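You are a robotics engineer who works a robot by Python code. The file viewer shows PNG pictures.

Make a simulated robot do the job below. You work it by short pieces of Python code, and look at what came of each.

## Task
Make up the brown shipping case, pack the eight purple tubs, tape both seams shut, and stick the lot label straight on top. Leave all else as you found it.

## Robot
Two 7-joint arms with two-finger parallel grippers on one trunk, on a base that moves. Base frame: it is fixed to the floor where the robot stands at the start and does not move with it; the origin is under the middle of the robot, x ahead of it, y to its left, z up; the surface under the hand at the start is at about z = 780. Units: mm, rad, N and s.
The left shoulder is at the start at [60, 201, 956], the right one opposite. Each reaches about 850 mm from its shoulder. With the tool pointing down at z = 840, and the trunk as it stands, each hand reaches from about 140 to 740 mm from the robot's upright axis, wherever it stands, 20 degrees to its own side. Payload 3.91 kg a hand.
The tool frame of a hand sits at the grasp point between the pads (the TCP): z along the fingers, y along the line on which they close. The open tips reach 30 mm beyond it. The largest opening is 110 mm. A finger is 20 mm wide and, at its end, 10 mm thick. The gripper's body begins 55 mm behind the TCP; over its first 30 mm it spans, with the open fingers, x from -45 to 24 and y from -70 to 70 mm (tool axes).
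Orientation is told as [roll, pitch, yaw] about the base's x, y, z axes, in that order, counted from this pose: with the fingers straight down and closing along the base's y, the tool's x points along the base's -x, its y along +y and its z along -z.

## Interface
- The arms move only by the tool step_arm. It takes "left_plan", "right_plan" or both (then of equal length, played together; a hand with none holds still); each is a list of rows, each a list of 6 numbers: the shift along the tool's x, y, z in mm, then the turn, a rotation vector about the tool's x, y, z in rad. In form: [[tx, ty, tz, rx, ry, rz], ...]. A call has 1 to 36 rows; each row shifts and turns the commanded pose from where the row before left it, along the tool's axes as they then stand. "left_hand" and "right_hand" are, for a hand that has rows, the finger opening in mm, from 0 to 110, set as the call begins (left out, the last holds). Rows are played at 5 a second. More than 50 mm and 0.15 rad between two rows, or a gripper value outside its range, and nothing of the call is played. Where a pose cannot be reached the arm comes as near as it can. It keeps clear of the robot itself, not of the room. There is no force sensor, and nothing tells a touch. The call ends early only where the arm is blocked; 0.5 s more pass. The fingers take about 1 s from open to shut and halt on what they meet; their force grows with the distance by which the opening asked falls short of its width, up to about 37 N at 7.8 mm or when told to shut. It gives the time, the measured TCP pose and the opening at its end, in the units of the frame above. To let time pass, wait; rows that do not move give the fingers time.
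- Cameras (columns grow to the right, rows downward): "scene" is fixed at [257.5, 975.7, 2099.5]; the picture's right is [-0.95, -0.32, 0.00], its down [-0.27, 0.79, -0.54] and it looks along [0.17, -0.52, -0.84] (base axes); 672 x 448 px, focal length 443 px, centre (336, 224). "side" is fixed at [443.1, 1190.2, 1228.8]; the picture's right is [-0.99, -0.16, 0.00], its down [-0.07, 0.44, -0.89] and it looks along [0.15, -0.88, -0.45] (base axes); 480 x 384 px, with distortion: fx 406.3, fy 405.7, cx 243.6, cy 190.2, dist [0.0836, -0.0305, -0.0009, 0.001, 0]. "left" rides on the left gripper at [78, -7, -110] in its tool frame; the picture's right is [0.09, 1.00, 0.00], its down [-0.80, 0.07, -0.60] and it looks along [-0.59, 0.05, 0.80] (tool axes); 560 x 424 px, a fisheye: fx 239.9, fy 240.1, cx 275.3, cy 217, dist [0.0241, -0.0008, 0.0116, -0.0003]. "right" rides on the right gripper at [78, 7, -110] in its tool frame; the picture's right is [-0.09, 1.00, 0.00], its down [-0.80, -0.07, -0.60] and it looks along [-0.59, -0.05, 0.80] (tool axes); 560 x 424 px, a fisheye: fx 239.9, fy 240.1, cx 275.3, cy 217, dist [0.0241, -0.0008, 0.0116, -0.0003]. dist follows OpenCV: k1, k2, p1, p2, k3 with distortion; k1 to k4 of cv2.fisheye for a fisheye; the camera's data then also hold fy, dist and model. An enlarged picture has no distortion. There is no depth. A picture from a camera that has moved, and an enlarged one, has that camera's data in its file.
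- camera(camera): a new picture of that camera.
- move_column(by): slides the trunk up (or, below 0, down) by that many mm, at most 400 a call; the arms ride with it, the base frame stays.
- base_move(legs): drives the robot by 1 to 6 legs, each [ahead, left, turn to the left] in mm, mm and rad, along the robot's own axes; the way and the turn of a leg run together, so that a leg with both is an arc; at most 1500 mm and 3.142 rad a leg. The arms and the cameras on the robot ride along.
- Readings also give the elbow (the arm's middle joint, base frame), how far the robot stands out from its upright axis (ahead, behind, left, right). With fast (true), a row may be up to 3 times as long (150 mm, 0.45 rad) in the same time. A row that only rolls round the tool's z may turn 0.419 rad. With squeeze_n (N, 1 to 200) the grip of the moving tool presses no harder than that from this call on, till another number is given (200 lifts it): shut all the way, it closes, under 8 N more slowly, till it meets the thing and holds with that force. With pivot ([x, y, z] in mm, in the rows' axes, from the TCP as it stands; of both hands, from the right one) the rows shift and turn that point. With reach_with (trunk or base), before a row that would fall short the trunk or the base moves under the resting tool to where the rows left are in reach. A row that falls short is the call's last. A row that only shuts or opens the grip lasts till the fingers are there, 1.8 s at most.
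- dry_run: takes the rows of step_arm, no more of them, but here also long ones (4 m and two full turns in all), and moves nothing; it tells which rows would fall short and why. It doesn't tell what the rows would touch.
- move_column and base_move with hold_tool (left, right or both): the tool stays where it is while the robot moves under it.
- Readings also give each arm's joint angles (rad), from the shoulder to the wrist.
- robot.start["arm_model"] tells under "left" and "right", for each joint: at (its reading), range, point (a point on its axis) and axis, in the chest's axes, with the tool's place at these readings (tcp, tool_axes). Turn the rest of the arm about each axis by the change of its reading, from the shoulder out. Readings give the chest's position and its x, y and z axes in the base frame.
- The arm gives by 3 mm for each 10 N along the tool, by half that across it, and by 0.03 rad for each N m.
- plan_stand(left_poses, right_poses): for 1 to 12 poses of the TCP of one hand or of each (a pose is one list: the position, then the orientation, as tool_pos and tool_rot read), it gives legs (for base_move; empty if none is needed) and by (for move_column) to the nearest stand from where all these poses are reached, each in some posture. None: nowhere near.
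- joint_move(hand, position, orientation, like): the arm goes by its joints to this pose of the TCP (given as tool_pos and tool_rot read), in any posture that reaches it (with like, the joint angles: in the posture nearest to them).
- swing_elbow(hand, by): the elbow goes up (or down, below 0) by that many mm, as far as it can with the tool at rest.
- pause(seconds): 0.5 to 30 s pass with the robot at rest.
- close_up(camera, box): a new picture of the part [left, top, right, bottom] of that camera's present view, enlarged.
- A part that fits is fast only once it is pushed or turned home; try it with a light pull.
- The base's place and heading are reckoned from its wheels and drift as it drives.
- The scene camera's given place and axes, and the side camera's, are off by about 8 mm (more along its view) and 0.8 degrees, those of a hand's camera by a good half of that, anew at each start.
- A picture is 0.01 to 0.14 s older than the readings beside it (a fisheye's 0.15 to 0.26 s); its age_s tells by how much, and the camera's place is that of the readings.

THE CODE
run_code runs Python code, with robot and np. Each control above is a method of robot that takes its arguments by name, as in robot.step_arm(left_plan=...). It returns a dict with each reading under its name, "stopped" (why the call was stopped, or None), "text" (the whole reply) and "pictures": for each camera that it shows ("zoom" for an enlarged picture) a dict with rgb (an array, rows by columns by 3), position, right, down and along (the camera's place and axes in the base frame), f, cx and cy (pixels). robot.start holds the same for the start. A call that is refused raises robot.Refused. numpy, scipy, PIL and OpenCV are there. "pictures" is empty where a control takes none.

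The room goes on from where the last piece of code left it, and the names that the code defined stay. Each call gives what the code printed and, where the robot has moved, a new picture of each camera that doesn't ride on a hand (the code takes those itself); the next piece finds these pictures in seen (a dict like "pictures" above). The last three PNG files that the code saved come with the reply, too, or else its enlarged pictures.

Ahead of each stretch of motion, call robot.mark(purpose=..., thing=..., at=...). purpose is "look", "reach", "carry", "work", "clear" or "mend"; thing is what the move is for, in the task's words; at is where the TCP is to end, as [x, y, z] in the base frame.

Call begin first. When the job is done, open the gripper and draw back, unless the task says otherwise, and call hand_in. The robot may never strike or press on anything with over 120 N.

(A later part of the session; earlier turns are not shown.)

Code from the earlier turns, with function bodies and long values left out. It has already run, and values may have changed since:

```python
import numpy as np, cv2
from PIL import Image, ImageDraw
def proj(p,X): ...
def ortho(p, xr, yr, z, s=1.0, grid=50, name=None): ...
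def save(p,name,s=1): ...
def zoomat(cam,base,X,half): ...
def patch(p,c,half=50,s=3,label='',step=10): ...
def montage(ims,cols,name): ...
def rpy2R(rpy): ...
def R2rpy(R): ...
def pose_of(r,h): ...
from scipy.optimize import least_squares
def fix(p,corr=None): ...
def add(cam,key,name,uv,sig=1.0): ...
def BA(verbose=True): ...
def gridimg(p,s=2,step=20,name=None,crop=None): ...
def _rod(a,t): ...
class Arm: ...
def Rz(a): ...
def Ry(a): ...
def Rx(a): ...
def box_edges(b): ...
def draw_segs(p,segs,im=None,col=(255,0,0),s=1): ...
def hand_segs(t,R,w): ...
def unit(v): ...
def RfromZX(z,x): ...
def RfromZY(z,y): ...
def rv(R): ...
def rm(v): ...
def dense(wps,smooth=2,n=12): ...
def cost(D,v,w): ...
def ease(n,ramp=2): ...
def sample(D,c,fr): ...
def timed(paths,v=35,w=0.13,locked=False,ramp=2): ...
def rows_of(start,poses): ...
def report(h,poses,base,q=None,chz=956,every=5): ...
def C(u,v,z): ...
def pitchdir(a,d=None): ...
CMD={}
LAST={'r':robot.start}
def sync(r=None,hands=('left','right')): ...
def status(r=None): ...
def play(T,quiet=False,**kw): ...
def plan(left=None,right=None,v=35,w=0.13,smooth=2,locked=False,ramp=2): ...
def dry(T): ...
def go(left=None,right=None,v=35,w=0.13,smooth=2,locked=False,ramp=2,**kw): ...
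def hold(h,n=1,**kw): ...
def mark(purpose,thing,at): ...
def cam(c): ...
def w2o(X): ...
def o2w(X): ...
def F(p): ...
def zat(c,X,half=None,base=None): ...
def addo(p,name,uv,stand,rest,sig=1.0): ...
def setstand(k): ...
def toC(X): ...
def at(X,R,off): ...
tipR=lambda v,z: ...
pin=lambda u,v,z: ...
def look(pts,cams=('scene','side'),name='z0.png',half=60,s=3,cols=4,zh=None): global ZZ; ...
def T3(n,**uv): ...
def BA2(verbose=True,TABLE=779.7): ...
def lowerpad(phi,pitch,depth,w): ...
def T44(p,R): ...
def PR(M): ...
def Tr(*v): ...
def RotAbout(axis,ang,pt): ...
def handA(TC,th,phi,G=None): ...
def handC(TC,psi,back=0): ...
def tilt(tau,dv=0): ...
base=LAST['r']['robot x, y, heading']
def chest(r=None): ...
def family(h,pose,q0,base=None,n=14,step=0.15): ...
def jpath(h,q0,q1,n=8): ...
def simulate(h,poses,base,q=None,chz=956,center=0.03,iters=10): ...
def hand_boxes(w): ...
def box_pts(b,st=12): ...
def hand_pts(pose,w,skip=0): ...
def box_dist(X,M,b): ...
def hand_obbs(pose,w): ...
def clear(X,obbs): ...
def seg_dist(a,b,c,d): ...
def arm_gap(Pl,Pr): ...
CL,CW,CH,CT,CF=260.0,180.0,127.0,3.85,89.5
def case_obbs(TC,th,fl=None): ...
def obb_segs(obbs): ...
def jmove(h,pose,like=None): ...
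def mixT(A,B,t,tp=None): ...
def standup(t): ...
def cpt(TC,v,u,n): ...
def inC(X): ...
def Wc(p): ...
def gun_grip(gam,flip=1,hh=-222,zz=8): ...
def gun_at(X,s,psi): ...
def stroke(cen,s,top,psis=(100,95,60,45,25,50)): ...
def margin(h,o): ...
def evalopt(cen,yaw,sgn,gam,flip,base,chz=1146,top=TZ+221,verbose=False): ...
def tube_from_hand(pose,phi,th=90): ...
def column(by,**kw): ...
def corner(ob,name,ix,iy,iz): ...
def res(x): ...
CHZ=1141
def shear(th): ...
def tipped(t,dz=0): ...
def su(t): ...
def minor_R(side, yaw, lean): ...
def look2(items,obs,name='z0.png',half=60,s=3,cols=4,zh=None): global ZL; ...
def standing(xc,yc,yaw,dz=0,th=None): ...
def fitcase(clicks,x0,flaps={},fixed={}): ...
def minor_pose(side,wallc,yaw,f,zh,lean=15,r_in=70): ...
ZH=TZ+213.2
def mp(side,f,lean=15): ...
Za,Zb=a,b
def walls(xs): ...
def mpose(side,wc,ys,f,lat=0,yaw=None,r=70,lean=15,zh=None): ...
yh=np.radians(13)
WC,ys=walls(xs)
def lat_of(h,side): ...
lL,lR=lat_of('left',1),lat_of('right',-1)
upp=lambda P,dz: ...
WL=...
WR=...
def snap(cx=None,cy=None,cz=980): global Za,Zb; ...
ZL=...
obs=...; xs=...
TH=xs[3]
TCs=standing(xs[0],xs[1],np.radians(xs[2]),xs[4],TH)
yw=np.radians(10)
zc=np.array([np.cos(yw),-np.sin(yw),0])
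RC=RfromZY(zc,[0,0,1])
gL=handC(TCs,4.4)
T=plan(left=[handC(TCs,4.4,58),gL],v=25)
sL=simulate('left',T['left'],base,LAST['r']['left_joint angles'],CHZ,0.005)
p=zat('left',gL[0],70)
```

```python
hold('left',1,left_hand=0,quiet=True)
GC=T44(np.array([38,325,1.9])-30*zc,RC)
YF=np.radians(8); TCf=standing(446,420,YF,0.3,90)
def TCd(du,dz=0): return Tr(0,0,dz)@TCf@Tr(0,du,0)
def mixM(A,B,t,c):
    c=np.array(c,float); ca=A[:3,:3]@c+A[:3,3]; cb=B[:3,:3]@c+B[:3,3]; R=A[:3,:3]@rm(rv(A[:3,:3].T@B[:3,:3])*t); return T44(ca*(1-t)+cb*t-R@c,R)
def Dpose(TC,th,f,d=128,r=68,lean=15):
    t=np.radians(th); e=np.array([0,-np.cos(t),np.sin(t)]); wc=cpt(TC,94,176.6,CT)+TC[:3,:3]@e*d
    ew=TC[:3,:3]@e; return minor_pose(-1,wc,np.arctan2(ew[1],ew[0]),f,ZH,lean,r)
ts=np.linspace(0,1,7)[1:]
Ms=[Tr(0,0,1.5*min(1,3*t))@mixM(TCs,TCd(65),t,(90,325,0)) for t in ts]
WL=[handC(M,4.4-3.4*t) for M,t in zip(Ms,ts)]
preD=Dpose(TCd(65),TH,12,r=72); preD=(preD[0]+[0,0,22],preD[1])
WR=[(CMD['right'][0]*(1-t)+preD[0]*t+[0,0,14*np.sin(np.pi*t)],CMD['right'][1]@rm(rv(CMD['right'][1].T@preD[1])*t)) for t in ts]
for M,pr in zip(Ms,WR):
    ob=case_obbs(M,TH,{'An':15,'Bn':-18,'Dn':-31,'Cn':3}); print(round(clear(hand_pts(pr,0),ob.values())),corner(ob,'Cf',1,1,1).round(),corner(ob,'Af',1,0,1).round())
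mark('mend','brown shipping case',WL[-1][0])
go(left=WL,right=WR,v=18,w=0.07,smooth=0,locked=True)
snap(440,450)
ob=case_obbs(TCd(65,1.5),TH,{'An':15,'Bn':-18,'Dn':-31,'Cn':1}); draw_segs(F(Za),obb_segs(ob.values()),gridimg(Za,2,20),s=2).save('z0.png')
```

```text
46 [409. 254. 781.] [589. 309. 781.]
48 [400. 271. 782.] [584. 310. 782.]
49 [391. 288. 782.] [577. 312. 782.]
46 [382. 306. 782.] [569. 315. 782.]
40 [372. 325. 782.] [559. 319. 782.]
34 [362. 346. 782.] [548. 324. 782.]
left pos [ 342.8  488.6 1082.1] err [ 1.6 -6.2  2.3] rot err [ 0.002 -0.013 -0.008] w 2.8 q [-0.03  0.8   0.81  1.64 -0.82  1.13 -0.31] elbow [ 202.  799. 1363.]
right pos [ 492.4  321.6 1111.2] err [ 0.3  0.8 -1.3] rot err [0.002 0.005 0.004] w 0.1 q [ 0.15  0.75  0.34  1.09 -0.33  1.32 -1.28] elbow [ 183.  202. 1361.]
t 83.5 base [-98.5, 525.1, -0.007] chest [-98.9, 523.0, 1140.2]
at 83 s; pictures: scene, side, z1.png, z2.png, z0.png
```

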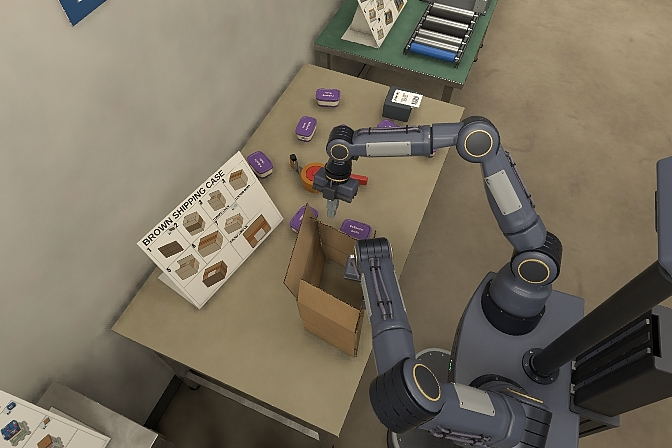

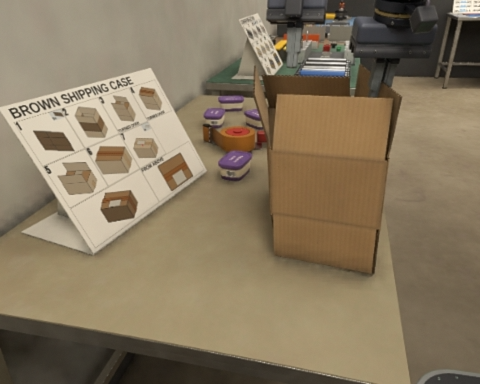

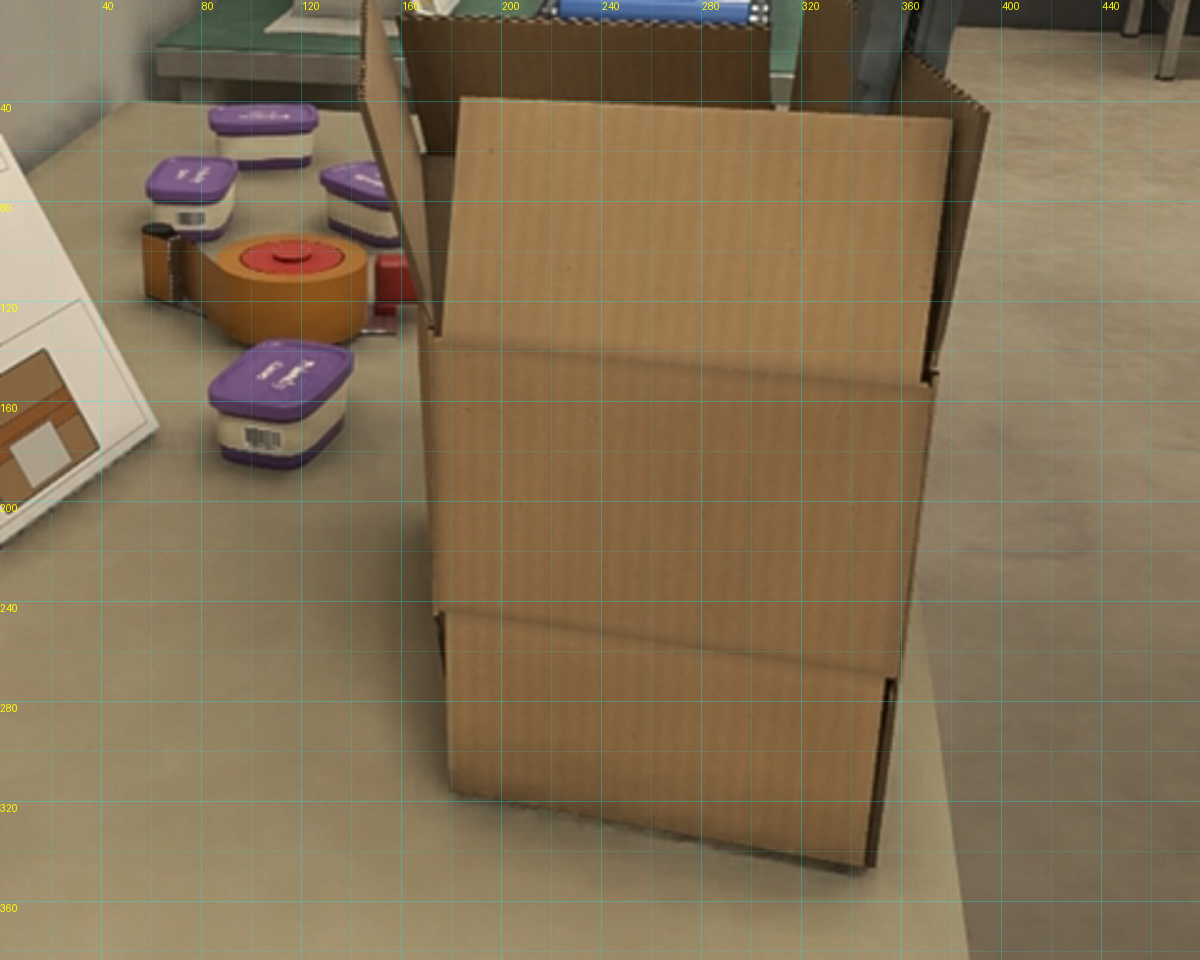

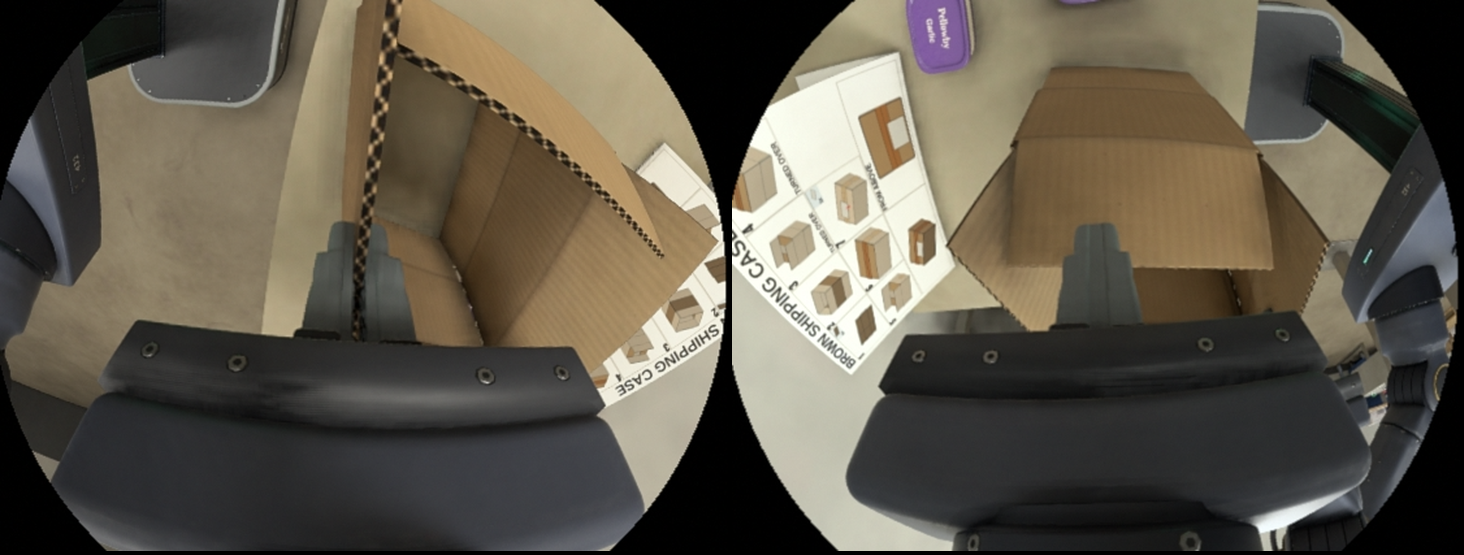

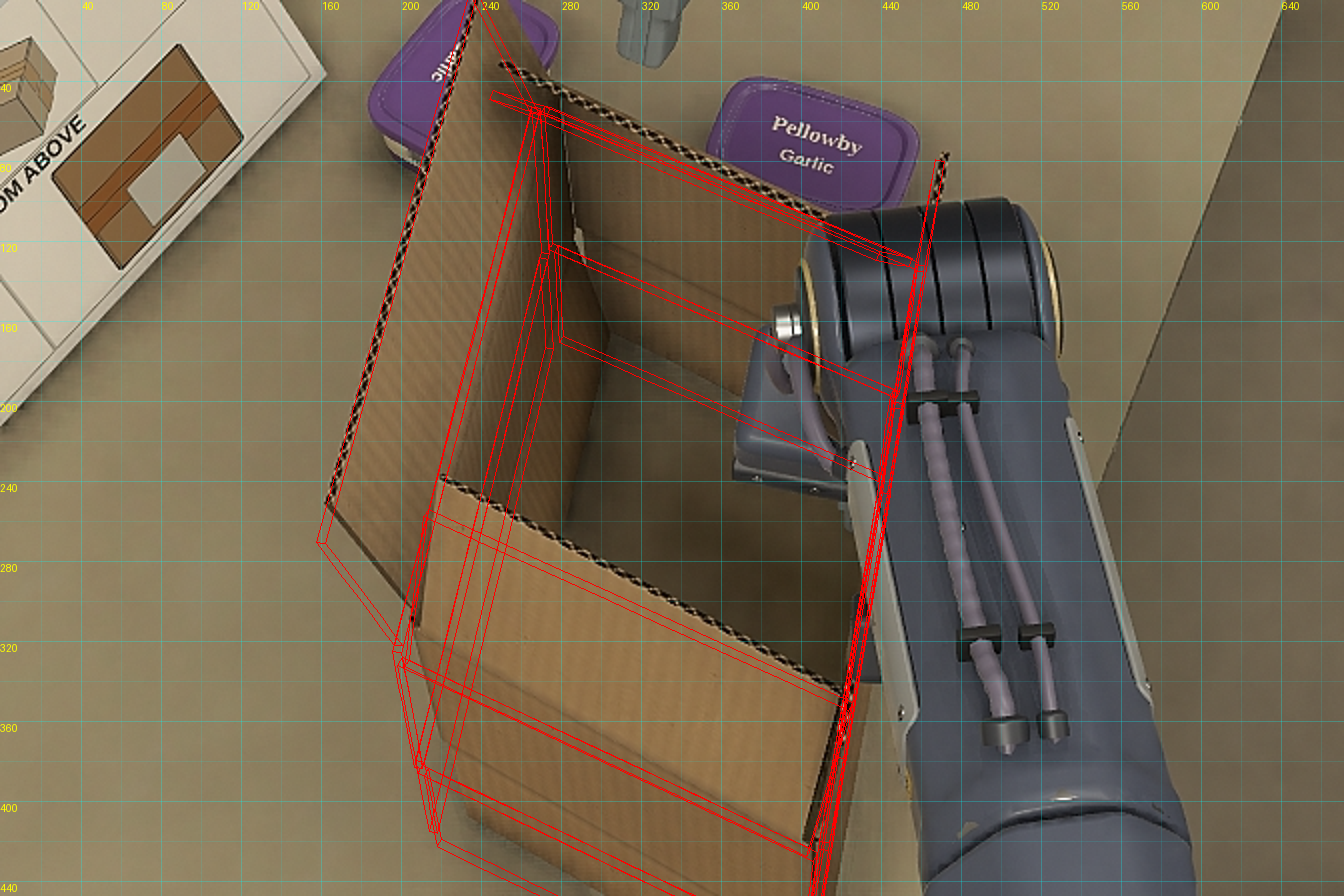

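```python
mark('mend','brown shipping case',CMD['left'][0]+[0,0,24])
go(left=[handC(TCd(65,24),1)],v=12,ramp=1)
snap(440,450)
```

```text
left pos [ 342.3  492.6 1100.7] err [ 1.1 -2.2 -1.6] rot err [ 0.003  0.006 -0.002] w 2.8 q [-0.02  0.78  0.83  1.61 -0.77  1.19 -0.33] elbow [ 198.  801. 1369.]
right pos [ 491.   322.1 1111.7] err [-1.1  1.3 -0.8] rot err [0.002 0.003 0.004] w 0.1 q [ 0.15  0.74  0.34  1.09 -0.33  1.32 -1.28] elbow [ 184.  202. 1364.]
t 84.3 base [-98.4, 525.2, -0.007] chest [-98.4, 523.2, 1140.1]
at 84 s; pictures: scene, side, z0.png, z1.png, z2.png
```

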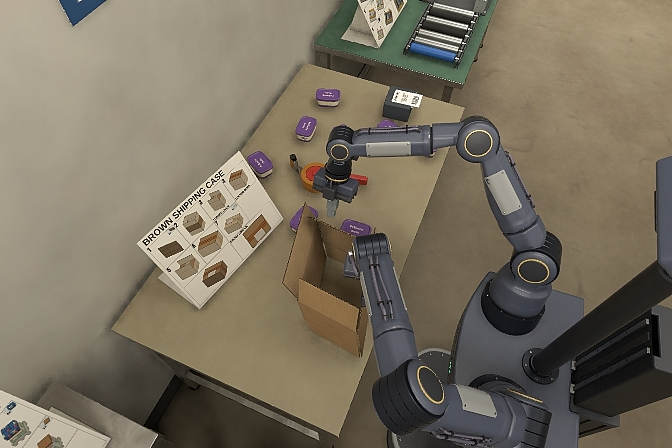

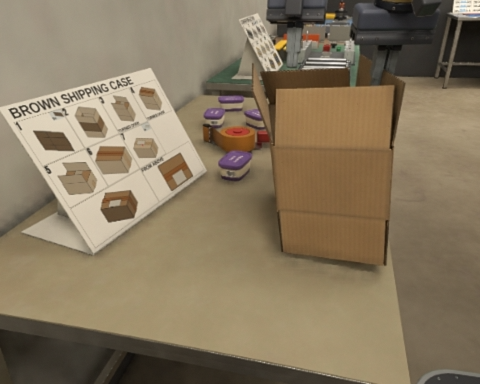

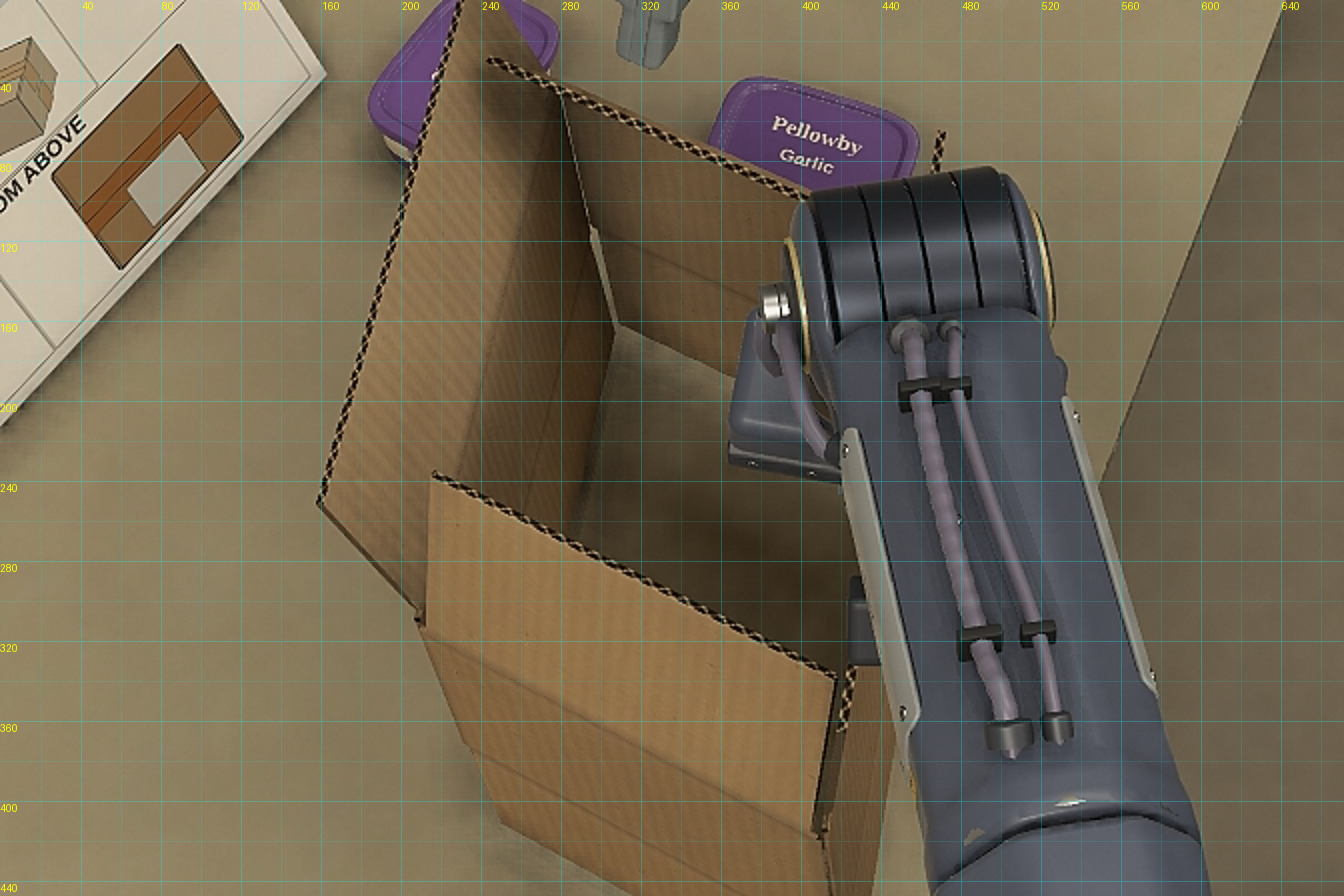

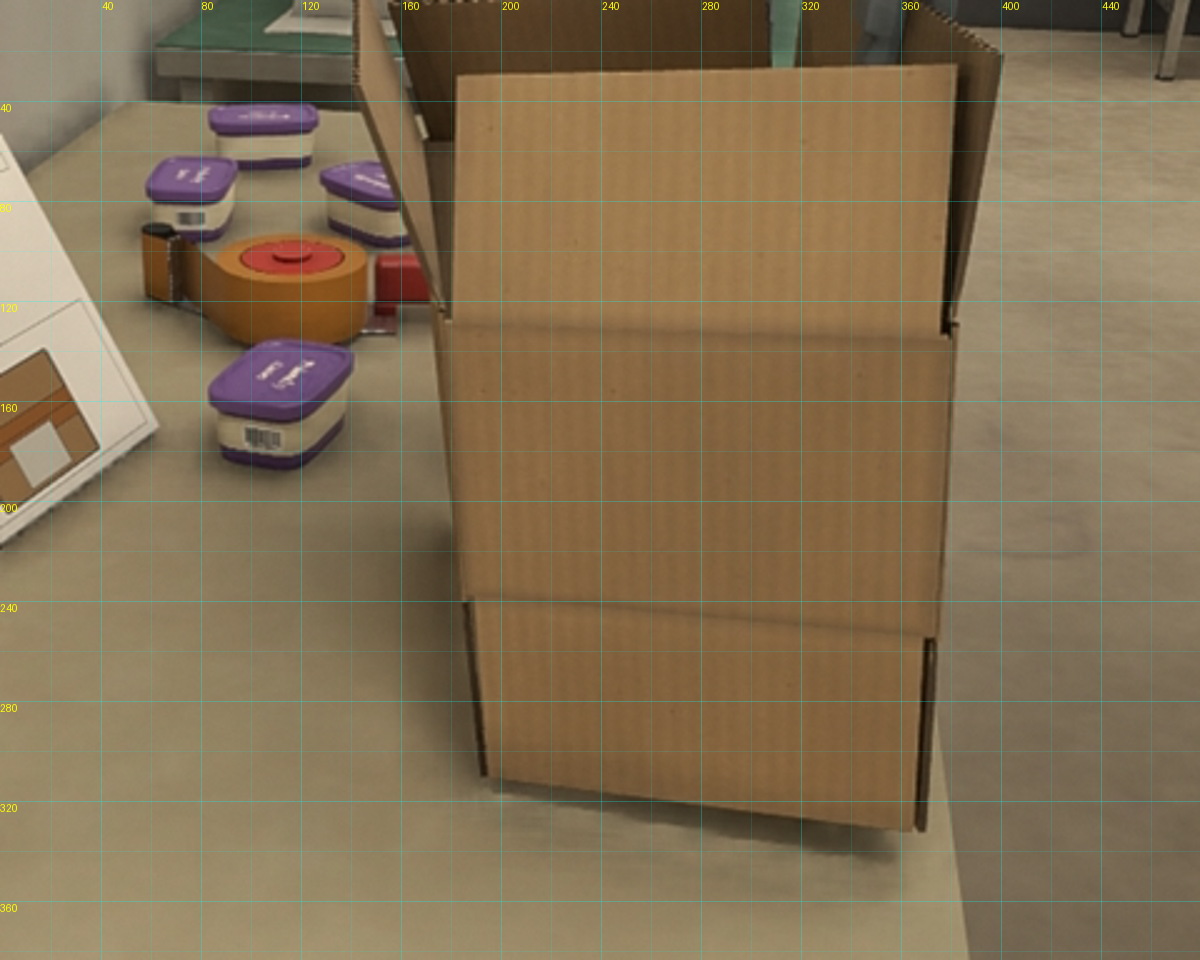

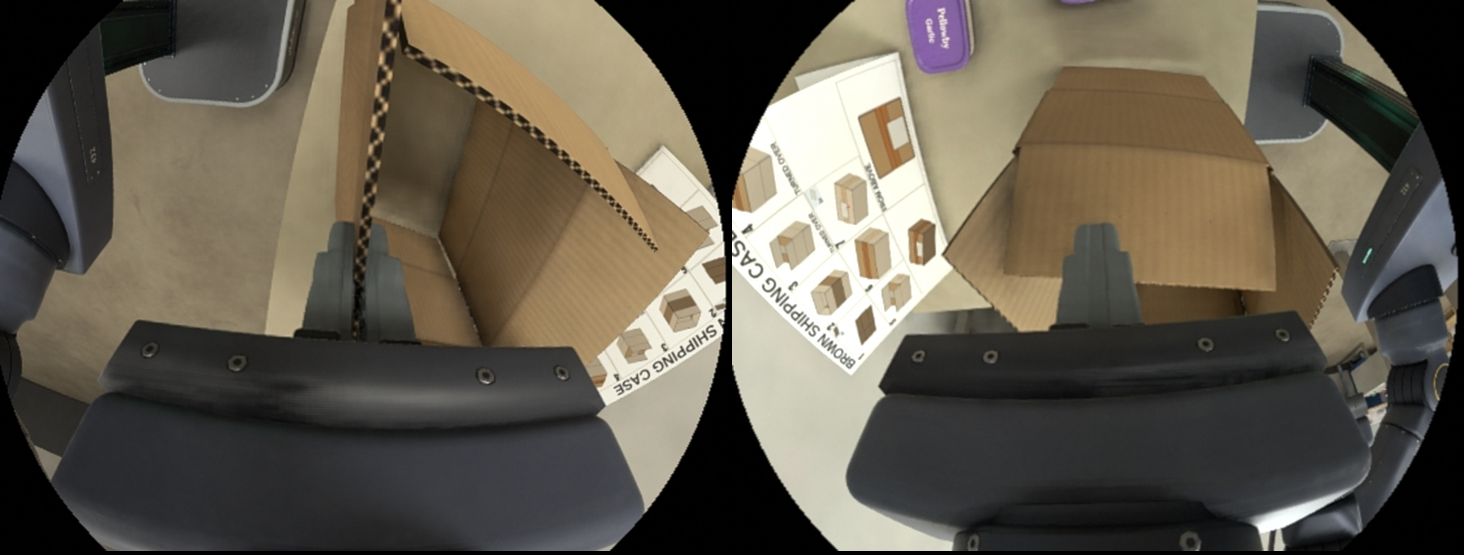

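```python
def fit6(clicks,M0,th0,flaps={},fixed={},sig=10):
    keys=list(flaps)
    def mkM(x): return M0@Tr(90,306,0)@T44(x[:3],rm(np.radians(x[3:6])))@Tr(-90,-306,0)
    def mk(x): return case_obbs(mkM(x),x[6],{**fixed,**dict(zip(keys,x[7:]))})
    def r(x):
        ob=mk(x); return np.concatenate([proj(F(ZL[i][0]),corner(ob,*ZL[i][1]))-uv for i,uv in clicks.items()]+[x[:3]/30,x[3:6]/10,(x[7:]-np.array([flaps[k] for k in keys]))/sig])
    s=least_squares(r,[0]*6+[th0]+[flaps[k] for k in keys]); print('d(v,u,n)',s.x[:3].round(1),'rot',s.x[3:6].round(1),'theta',s.x[6].round(1),dict(zip(keys,[float(v) for v in s.x[7:].round(1)])),'rms',np.sqrt(np.mean(r(s.x)[:2*len(clicks)]**2)).round(2)); return mkM(s.x),s.x[6],dict(zip(keys,s.x[7:])),mk(s.x)
ZL=[(Za,('Dn',0,1,0)),(Za,('Bn',0,1,1)),(Za,('Bn',0,0,1)),(Za,('Cn',0,0,1)),(Za,('Cn',0,1,1)),(Za,('An',0,1,1)),(Za,('Bf',1,0,1)),(Za,('Df',1,1,0)),
    (Zb,('Bn',0,0,1)),(Zb,('Bn',0,1,1)),(Zb,('Bf',1,0,1)),(Zb,('Bf',1,1,1)),(Zb,('Cn',0,0,1)),(Zb,('An',0,1,1)),(Zb,('Af',1,1,1)),(Zb,('Cf',1,0,1)),(Zb,('Bn',1,0,1)),(Zb,('Bn',1,1,1))]
M1,TH,FL,obs=fit6({0:(243,31),1:(417,339),2:(216,238.5),3:(423,366),4:(472,66),5:(157.5,251),6:(249,410),7:(310,161),8:(182.5,30),9:(382.5,25),10:(195,310),11:(364,331.5),12:(401,21),13:(142,35),14:(192,310),15:(370,332),16:(180.5,127),17:(376,133)},TCd(65,24),72,{'An':15,'Bn':-18,'Dn':-31,'Bf':0,'Cn':7,'Af':0,'Cf':0,'Df':0})
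print('feet',[corner(obs,*k).round(1) for k in(('Af',1,0,1),('Af',1,1,1),('Cf',1,0,1),('Cf',1,1,1))])
draw_segs(F(Za),obb_segs(obs.values()),s=2).save('z0.png')
```

```text
d(v,u,n) [ 0.2 -0.3 -0.2] rot [0.2 5.7 0.3] theta 70.4 {'An': 14.9, 'Bn': -18.7, 'Dn': -30.6, 'Bf': -1.6, 'Cn': 5.6, 'Af': -2.2, 'Cf': -0.8, 'Df': 1.3} rms 0.71
feet [array([519.4, 307.2, 786.6]), array([484.9, 558.8, 788. ]), array([306.6, 595.2, 805.3]), array([341.1, 343.6, 803.9])]
at 84 s; pictures: z0.png
```

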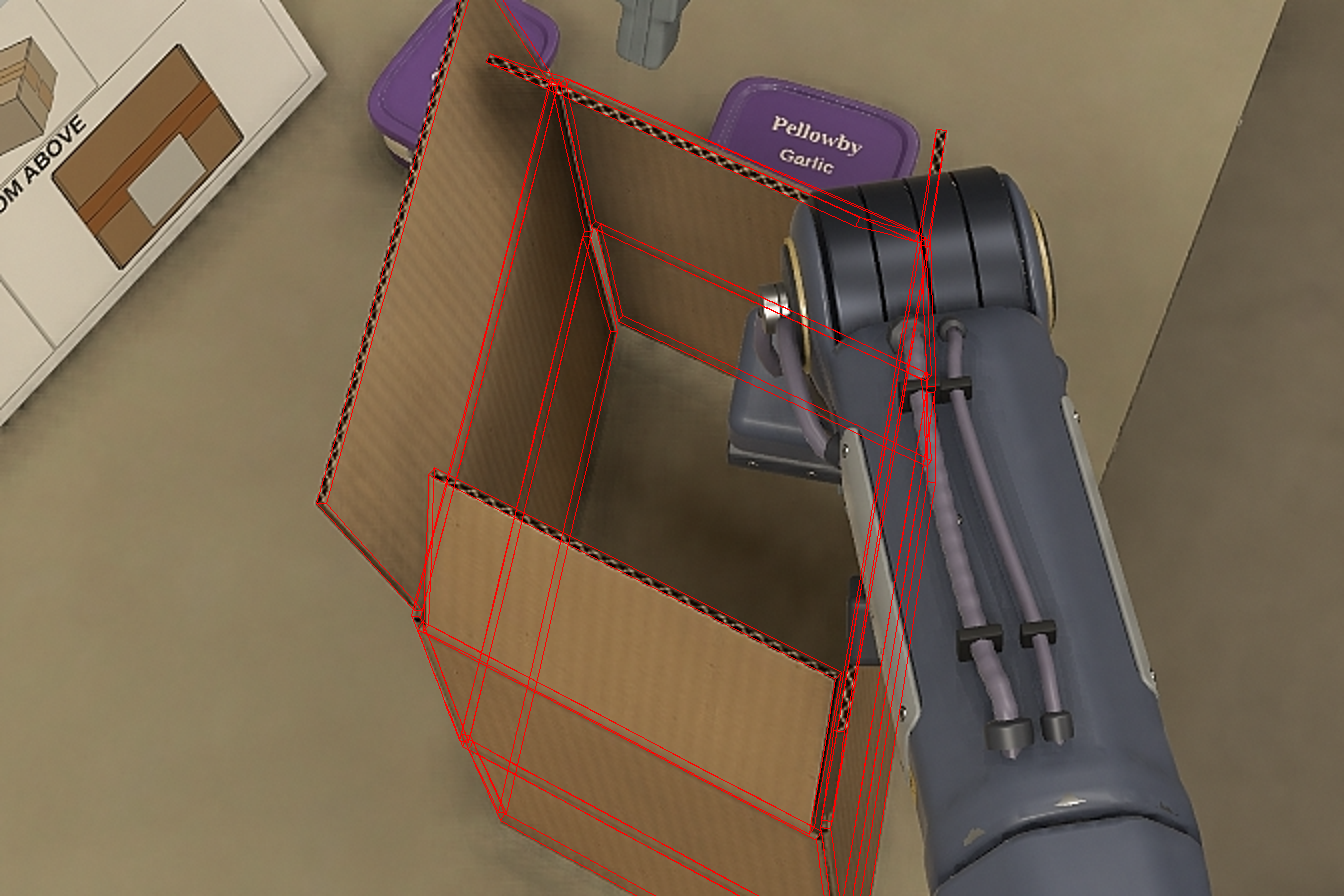

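```python
def TCth(th,tilt=0.8,dz=0,ex=0):
    t=np.radians(th); M=TCf@Tr(0,180*np.cos(t)-ex,180*(1-np.sin(t)))
    return Tr(0,0,dz)@M@RotAbout([0,1,0],np.radians(tilt),[306.8,0,CT+180*np.sin(t)])
WL=[handC(TCth(TH,5.7,7),6.7),handC(TCth(TH,5.7,0.5),6.7),handC(TCth(TH,3),4),handC(TCth(TH,0.8),1.8)]
cD=Dpose(TCth(TH),TH,24,r=68)
T=plan(left=WL,right=[(cD[0]+[0,-8,12],cD[1]),cD],v=9,smooth=1,ramp=1)
mark('mend','brown shipping case',WL[-1][0]); play(T)
sch=[(31,TH),(37,TH),(42,TH+1),(47,75),(52,80),(57,84.5),(62,88),(66,90.5)]
WL=[handC(TCth(th),1.8) for f,th in sch]; WR=[Dpose(TCth(th),th,f,r=66) for f,th in sch]
mark('work','right end flap of the case',WR[-1][0])
go(left=WL,right=WR,v=9,smooth=0,locked=True,ramp=1)
snap(440,450)
ob=case_obbs(TCth(90.5),90.5,{'An':15,'Bn':-18,'Dn':-66,'Cn':1.8}); draw_segs(F(Za),obb_segs(ob.values()),gridimg(Za,2,20),s=2).save('z0.png')
```

```text
left pos [ 356.1  490.2 1082.6] err [ 0.9 -1.9  2. ] rot err [-0.001 -0.015 -0.005] w 2.8 q [-0.02  0.82  0.81  1.6  -0.83  1.15 -0.33] elbow [ 208.  799. 1360.]
right pos [ 505.1  320.8 1083.6] err [-1.5 -0.4  0.6] rot err [0.    0.005 0.003] w 0.1 q [ 0.15  0.8   0.32  1.08 -0.34  1.26 -1.22] elbow [ 196.  206. 1352.]
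t 86.4 base [-98.5, 525.1, -0.007] chest [-98.4, 524.8, 1141.4]
left pos [ 353.7  426.3 1080.8] err [ 0.2 -3.   0. ] rot err [ 0.003 -0.007  0.01 ] w 2.8 q [-0.19  0.93  0.77  1.46 -0.84  1.18 -0.25] elbow [ 224.  745. 1350.]
right pos [ 499.6  337.1 1050.8] err [ 1.  -0.3  1.1] rot err [ 0.005  0.004 -0.001] w 0.1 q [ 0.17  0.88  0.37  1.07 -0.38  1.3  -1.52] elbow [ 212.  205. 1328.]
t 88.7 base [-98.5, 525.2, -0.007] chest [-98.3, 524.5, 1141.4]
at 89 s; pictures: scene, side, z1.png, z2.png, z0.png
```

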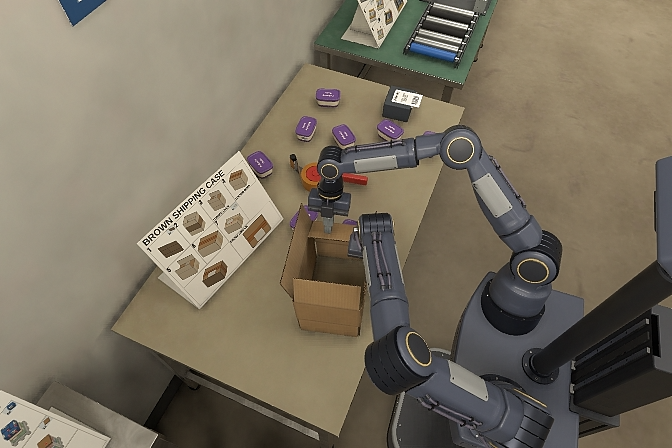

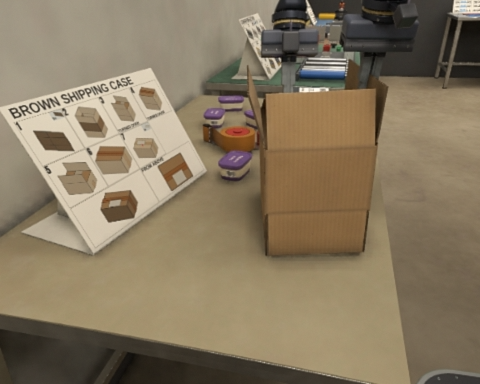

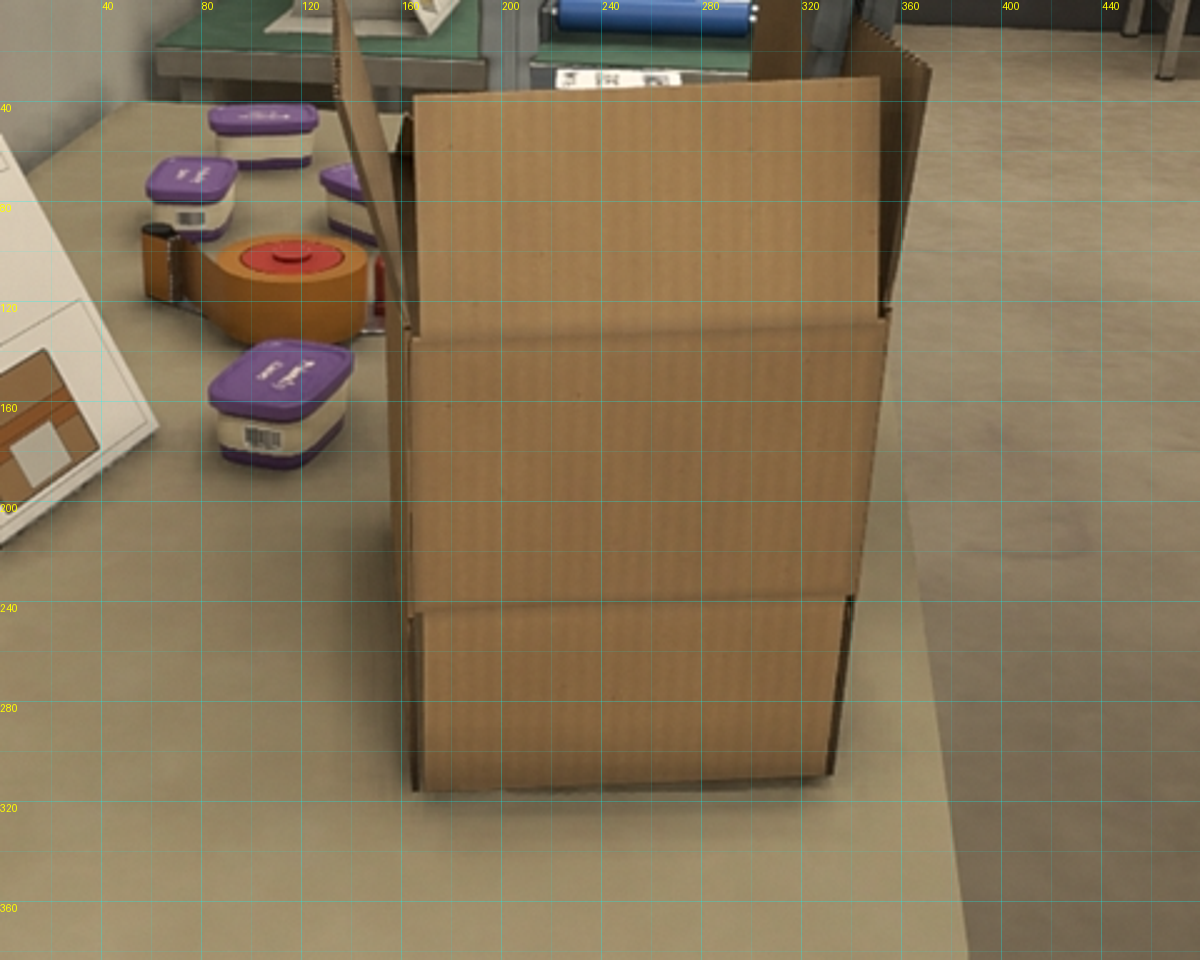

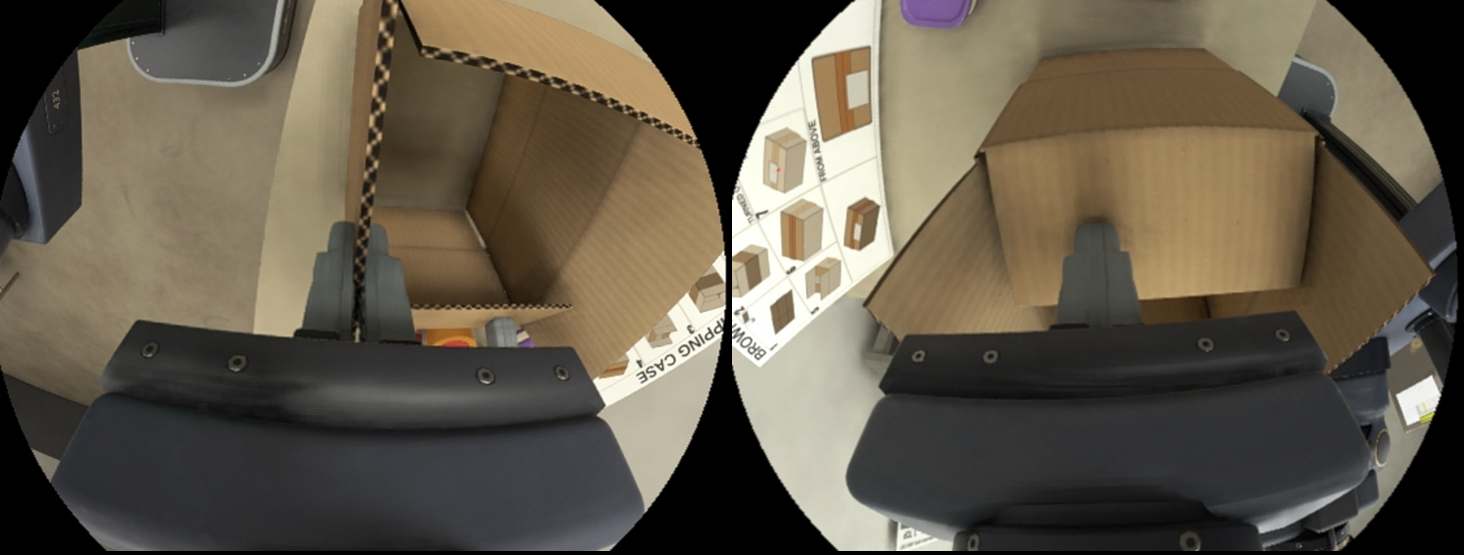

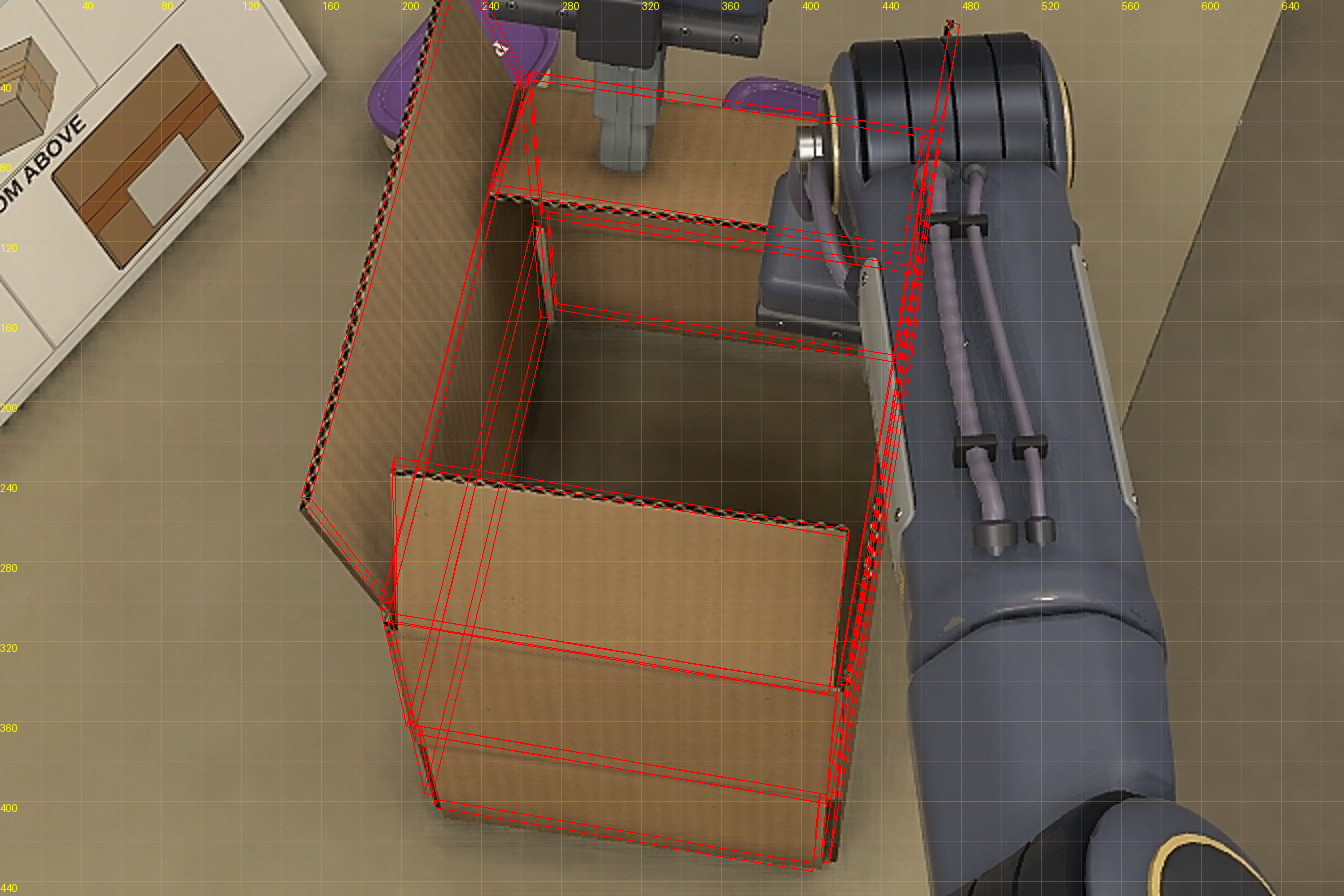

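```python
s=open('/workdir/helpers.py').read()
import inspect,types
print(s[7800:9600])
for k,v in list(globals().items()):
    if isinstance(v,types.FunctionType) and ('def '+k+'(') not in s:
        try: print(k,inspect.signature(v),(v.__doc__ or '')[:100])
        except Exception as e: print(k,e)
status()
```

```text
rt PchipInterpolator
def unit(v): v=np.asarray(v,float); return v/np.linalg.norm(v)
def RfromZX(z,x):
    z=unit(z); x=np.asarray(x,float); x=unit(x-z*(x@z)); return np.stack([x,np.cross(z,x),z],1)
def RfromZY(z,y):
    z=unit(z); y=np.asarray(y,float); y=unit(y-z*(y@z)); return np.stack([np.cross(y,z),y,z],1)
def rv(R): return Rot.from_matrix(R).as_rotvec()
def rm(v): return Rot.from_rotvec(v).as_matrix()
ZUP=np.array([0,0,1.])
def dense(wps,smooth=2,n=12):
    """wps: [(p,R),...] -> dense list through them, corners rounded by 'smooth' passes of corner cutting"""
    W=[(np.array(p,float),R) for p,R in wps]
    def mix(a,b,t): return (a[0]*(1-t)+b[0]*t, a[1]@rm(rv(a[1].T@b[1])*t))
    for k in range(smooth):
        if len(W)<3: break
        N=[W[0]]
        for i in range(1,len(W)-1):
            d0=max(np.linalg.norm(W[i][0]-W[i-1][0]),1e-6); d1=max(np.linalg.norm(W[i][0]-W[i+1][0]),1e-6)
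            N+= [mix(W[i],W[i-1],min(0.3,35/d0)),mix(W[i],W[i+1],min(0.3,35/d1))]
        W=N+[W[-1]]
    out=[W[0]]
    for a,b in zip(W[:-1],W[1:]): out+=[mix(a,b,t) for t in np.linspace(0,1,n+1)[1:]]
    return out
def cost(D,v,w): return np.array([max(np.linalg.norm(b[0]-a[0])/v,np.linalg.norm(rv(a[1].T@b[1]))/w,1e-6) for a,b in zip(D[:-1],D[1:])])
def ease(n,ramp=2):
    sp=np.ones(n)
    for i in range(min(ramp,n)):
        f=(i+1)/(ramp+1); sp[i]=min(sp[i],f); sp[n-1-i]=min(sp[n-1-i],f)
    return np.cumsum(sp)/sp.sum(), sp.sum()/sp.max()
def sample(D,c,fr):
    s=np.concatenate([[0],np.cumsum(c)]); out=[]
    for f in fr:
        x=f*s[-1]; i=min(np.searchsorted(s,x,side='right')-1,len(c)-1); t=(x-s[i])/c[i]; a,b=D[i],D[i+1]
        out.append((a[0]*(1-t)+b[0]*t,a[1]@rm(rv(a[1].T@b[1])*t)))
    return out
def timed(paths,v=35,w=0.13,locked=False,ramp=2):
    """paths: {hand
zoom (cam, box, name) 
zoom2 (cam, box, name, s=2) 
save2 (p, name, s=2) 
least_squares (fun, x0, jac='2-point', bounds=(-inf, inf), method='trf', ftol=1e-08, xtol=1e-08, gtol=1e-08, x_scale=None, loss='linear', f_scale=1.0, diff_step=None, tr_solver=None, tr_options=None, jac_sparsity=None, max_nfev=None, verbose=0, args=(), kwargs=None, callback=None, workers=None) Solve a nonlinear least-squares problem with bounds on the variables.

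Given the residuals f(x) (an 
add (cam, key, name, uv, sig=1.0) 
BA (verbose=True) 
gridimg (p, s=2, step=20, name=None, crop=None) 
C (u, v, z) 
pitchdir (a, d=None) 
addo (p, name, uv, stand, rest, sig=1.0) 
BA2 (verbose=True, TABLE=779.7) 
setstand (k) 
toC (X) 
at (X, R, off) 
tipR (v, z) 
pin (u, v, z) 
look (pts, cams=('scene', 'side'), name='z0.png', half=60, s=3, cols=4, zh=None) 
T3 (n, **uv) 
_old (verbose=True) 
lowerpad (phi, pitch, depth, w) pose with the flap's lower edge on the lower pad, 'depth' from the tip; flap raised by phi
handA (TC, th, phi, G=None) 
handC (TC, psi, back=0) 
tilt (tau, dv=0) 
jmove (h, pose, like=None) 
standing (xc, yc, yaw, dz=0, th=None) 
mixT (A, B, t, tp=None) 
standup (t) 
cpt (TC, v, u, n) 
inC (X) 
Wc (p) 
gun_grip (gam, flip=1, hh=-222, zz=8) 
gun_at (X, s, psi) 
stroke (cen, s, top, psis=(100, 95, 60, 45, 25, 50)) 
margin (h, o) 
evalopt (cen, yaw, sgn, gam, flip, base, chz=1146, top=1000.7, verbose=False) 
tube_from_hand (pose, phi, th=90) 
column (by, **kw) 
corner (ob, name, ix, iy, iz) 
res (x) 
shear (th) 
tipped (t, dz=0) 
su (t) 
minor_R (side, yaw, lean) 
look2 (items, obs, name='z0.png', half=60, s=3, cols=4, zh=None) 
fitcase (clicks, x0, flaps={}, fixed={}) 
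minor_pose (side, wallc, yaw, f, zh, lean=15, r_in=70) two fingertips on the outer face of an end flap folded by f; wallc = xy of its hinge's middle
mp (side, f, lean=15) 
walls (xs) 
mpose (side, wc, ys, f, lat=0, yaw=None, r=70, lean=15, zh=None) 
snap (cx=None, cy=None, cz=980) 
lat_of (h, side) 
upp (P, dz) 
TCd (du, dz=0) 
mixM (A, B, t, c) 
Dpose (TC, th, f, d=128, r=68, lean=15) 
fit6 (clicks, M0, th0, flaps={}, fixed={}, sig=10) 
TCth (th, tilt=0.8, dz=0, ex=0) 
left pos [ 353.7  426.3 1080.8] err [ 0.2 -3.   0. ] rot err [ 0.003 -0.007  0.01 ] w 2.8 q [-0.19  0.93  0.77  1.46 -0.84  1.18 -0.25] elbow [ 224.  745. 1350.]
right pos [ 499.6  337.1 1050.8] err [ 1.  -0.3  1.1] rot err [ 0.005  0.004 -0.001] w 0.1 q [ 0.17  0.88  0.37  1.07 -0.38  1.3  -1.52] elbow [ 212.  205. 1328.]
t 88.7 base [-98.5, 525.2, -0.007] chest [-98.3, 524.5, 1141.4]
at 89 s; pictures: none, as the robot has not moved
```

```python
np.set_printoptions(precision=3,suppress=True,linewidth=160)
TCn=TCth(90.5); print(TCn)
for f in (66,90,120,145):
    p,R=Dpose(TCn,90.5,f,r=66); print(f,p,R[:,2],R[:,0])
ob=case_obbs(TCn,90.5,dict(An=15,Cn=2,Bn=-18,Dn=-67))
for k in 'ABCD':
    print(k,[corner(ob,k,0,iy,0).round(1) for iy in (0,1)])
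print(GC)
snap()
im=draw_segs(F(Za),obb_segs([ob[k] for k in ob]),s=1); im.save('z2.png')
save(cam('scene'),'z0.png',2); save(Zb,'z1.png',1)
```

```text
[[  -0.014   -0.139    0.99   400.219]
 [  -0.002    0.99     0.139  102.367]
 [  -1.       0.      -0.014 1089.337]
 [   0.       0.       0.       1.   ]]
66 [ 498.63   337.369 1049.651] [-0.038  0.256 -0.966] [ 0.143 -0.955 -0.259]
90 [ 497.656  343.887 1028.316] [-0.038  0.256 -0.966] [ 0.143 -0.955 -0.259]
120 [ 498.282  339.696 1004.8  ] [-0.038  0.256 -0.966] [ 0.143 -0.955 -0.259]
145 [500.089 327.607 988.993] [-0.038  0.256 -0.966] [ 0.143 -0.955 -0.259]
A [array([556.2, 304.2, 996.8]), array([520. , 561.7, 996.8])]
B [array([520. , 561.7, 992.8]), array([342. , 535.1, 995.3])]
C [array([342. , 535.1, 999.3]), array([378.2, 277.6, 999.3])]
D [array([378.2, 277.6, 995.3]), array([556.2, 304.2, 992.8])]
[[  0.174   0.      0.985   8.456]
 [  0.985   0.     -0.174 330.209]
 [ -0.      1.      0.      1.9  ]
 [  0.      0.      0.      1.   ]]
at 89 s; pictures: z2.png, z0.png, z1.png
```

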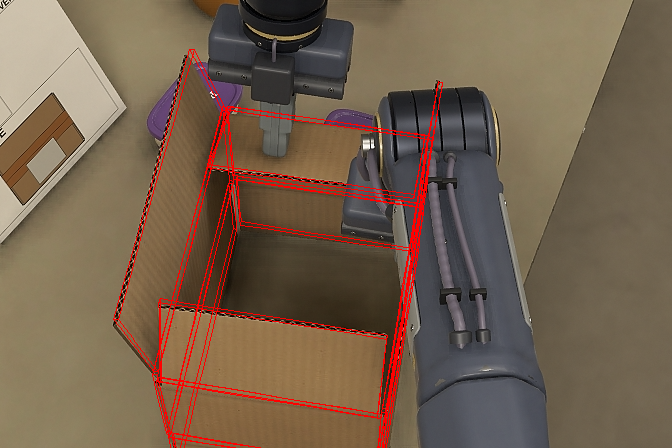

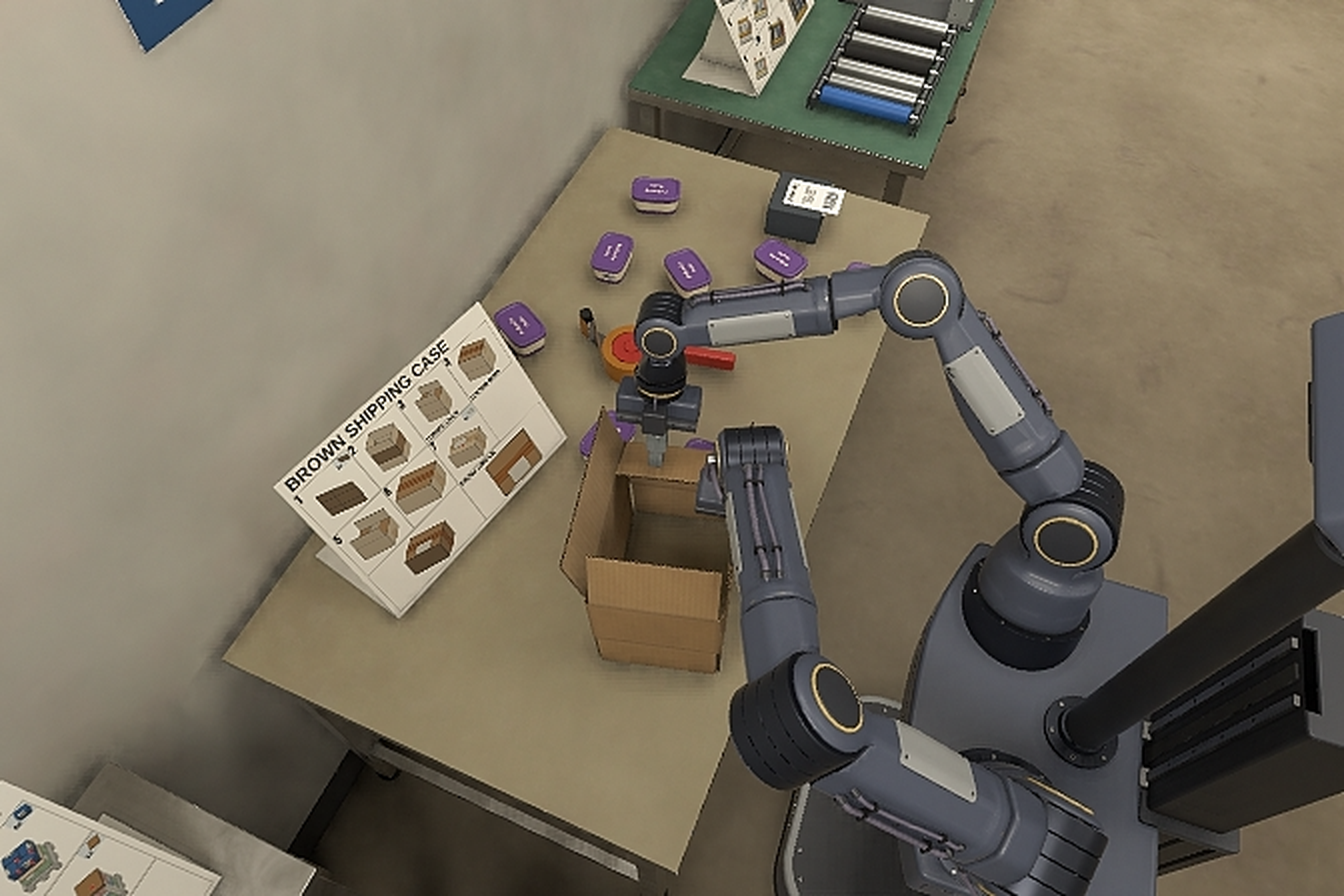

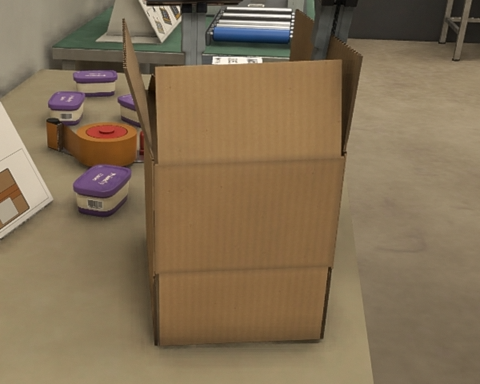

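```python
wps=[Dpose(TCn,90.5,f,r=66) for f in (72,78,84,90,94)]
mark('work','bottom minor flap of the case (right end)',wps[-1][0])
r=go(right=wps,v=10,smooth=0)
snap()
ob=case_obbs(TCn,90.5,dict(An=15,Cn=2,Bn=-18,Dn=-94))
im=draw_segs(F(Za),obb_segs([ob[k] for k in ('A','B','C','D','Dn','Bn')]),s=1); im.save('z2.png')
save(Za,'z0.png',1); save(Zb,'z1.png',1)
```

```text
left pos [ 353.5  426.5 1080.5] err [ 0.  -2.8 -0.3] rot err [ 0.002 -0.007  0.009] w 2.8 q [-0.19  0.93  0.77  1.46 -0.84  1.18 -0.25] elbow [ 224.  745. 1350.]
right pos [ 496.6  344.5 1026.1] err [-1.   0.5  1. ] rot err [-0.005  0.004  0.004] w 0.1 q [ 0.17  0.91  0.36  1.1  -0.4   1.24 -1.51] elbow [ 218.  208. 1319.]
t 89.8 base [-98.5, 525.1, -0.007] chest [-98.3, 524.7, 1141.3]
at 90 s; pictures: scene, side, z2.png, z0.png, z1.png
```

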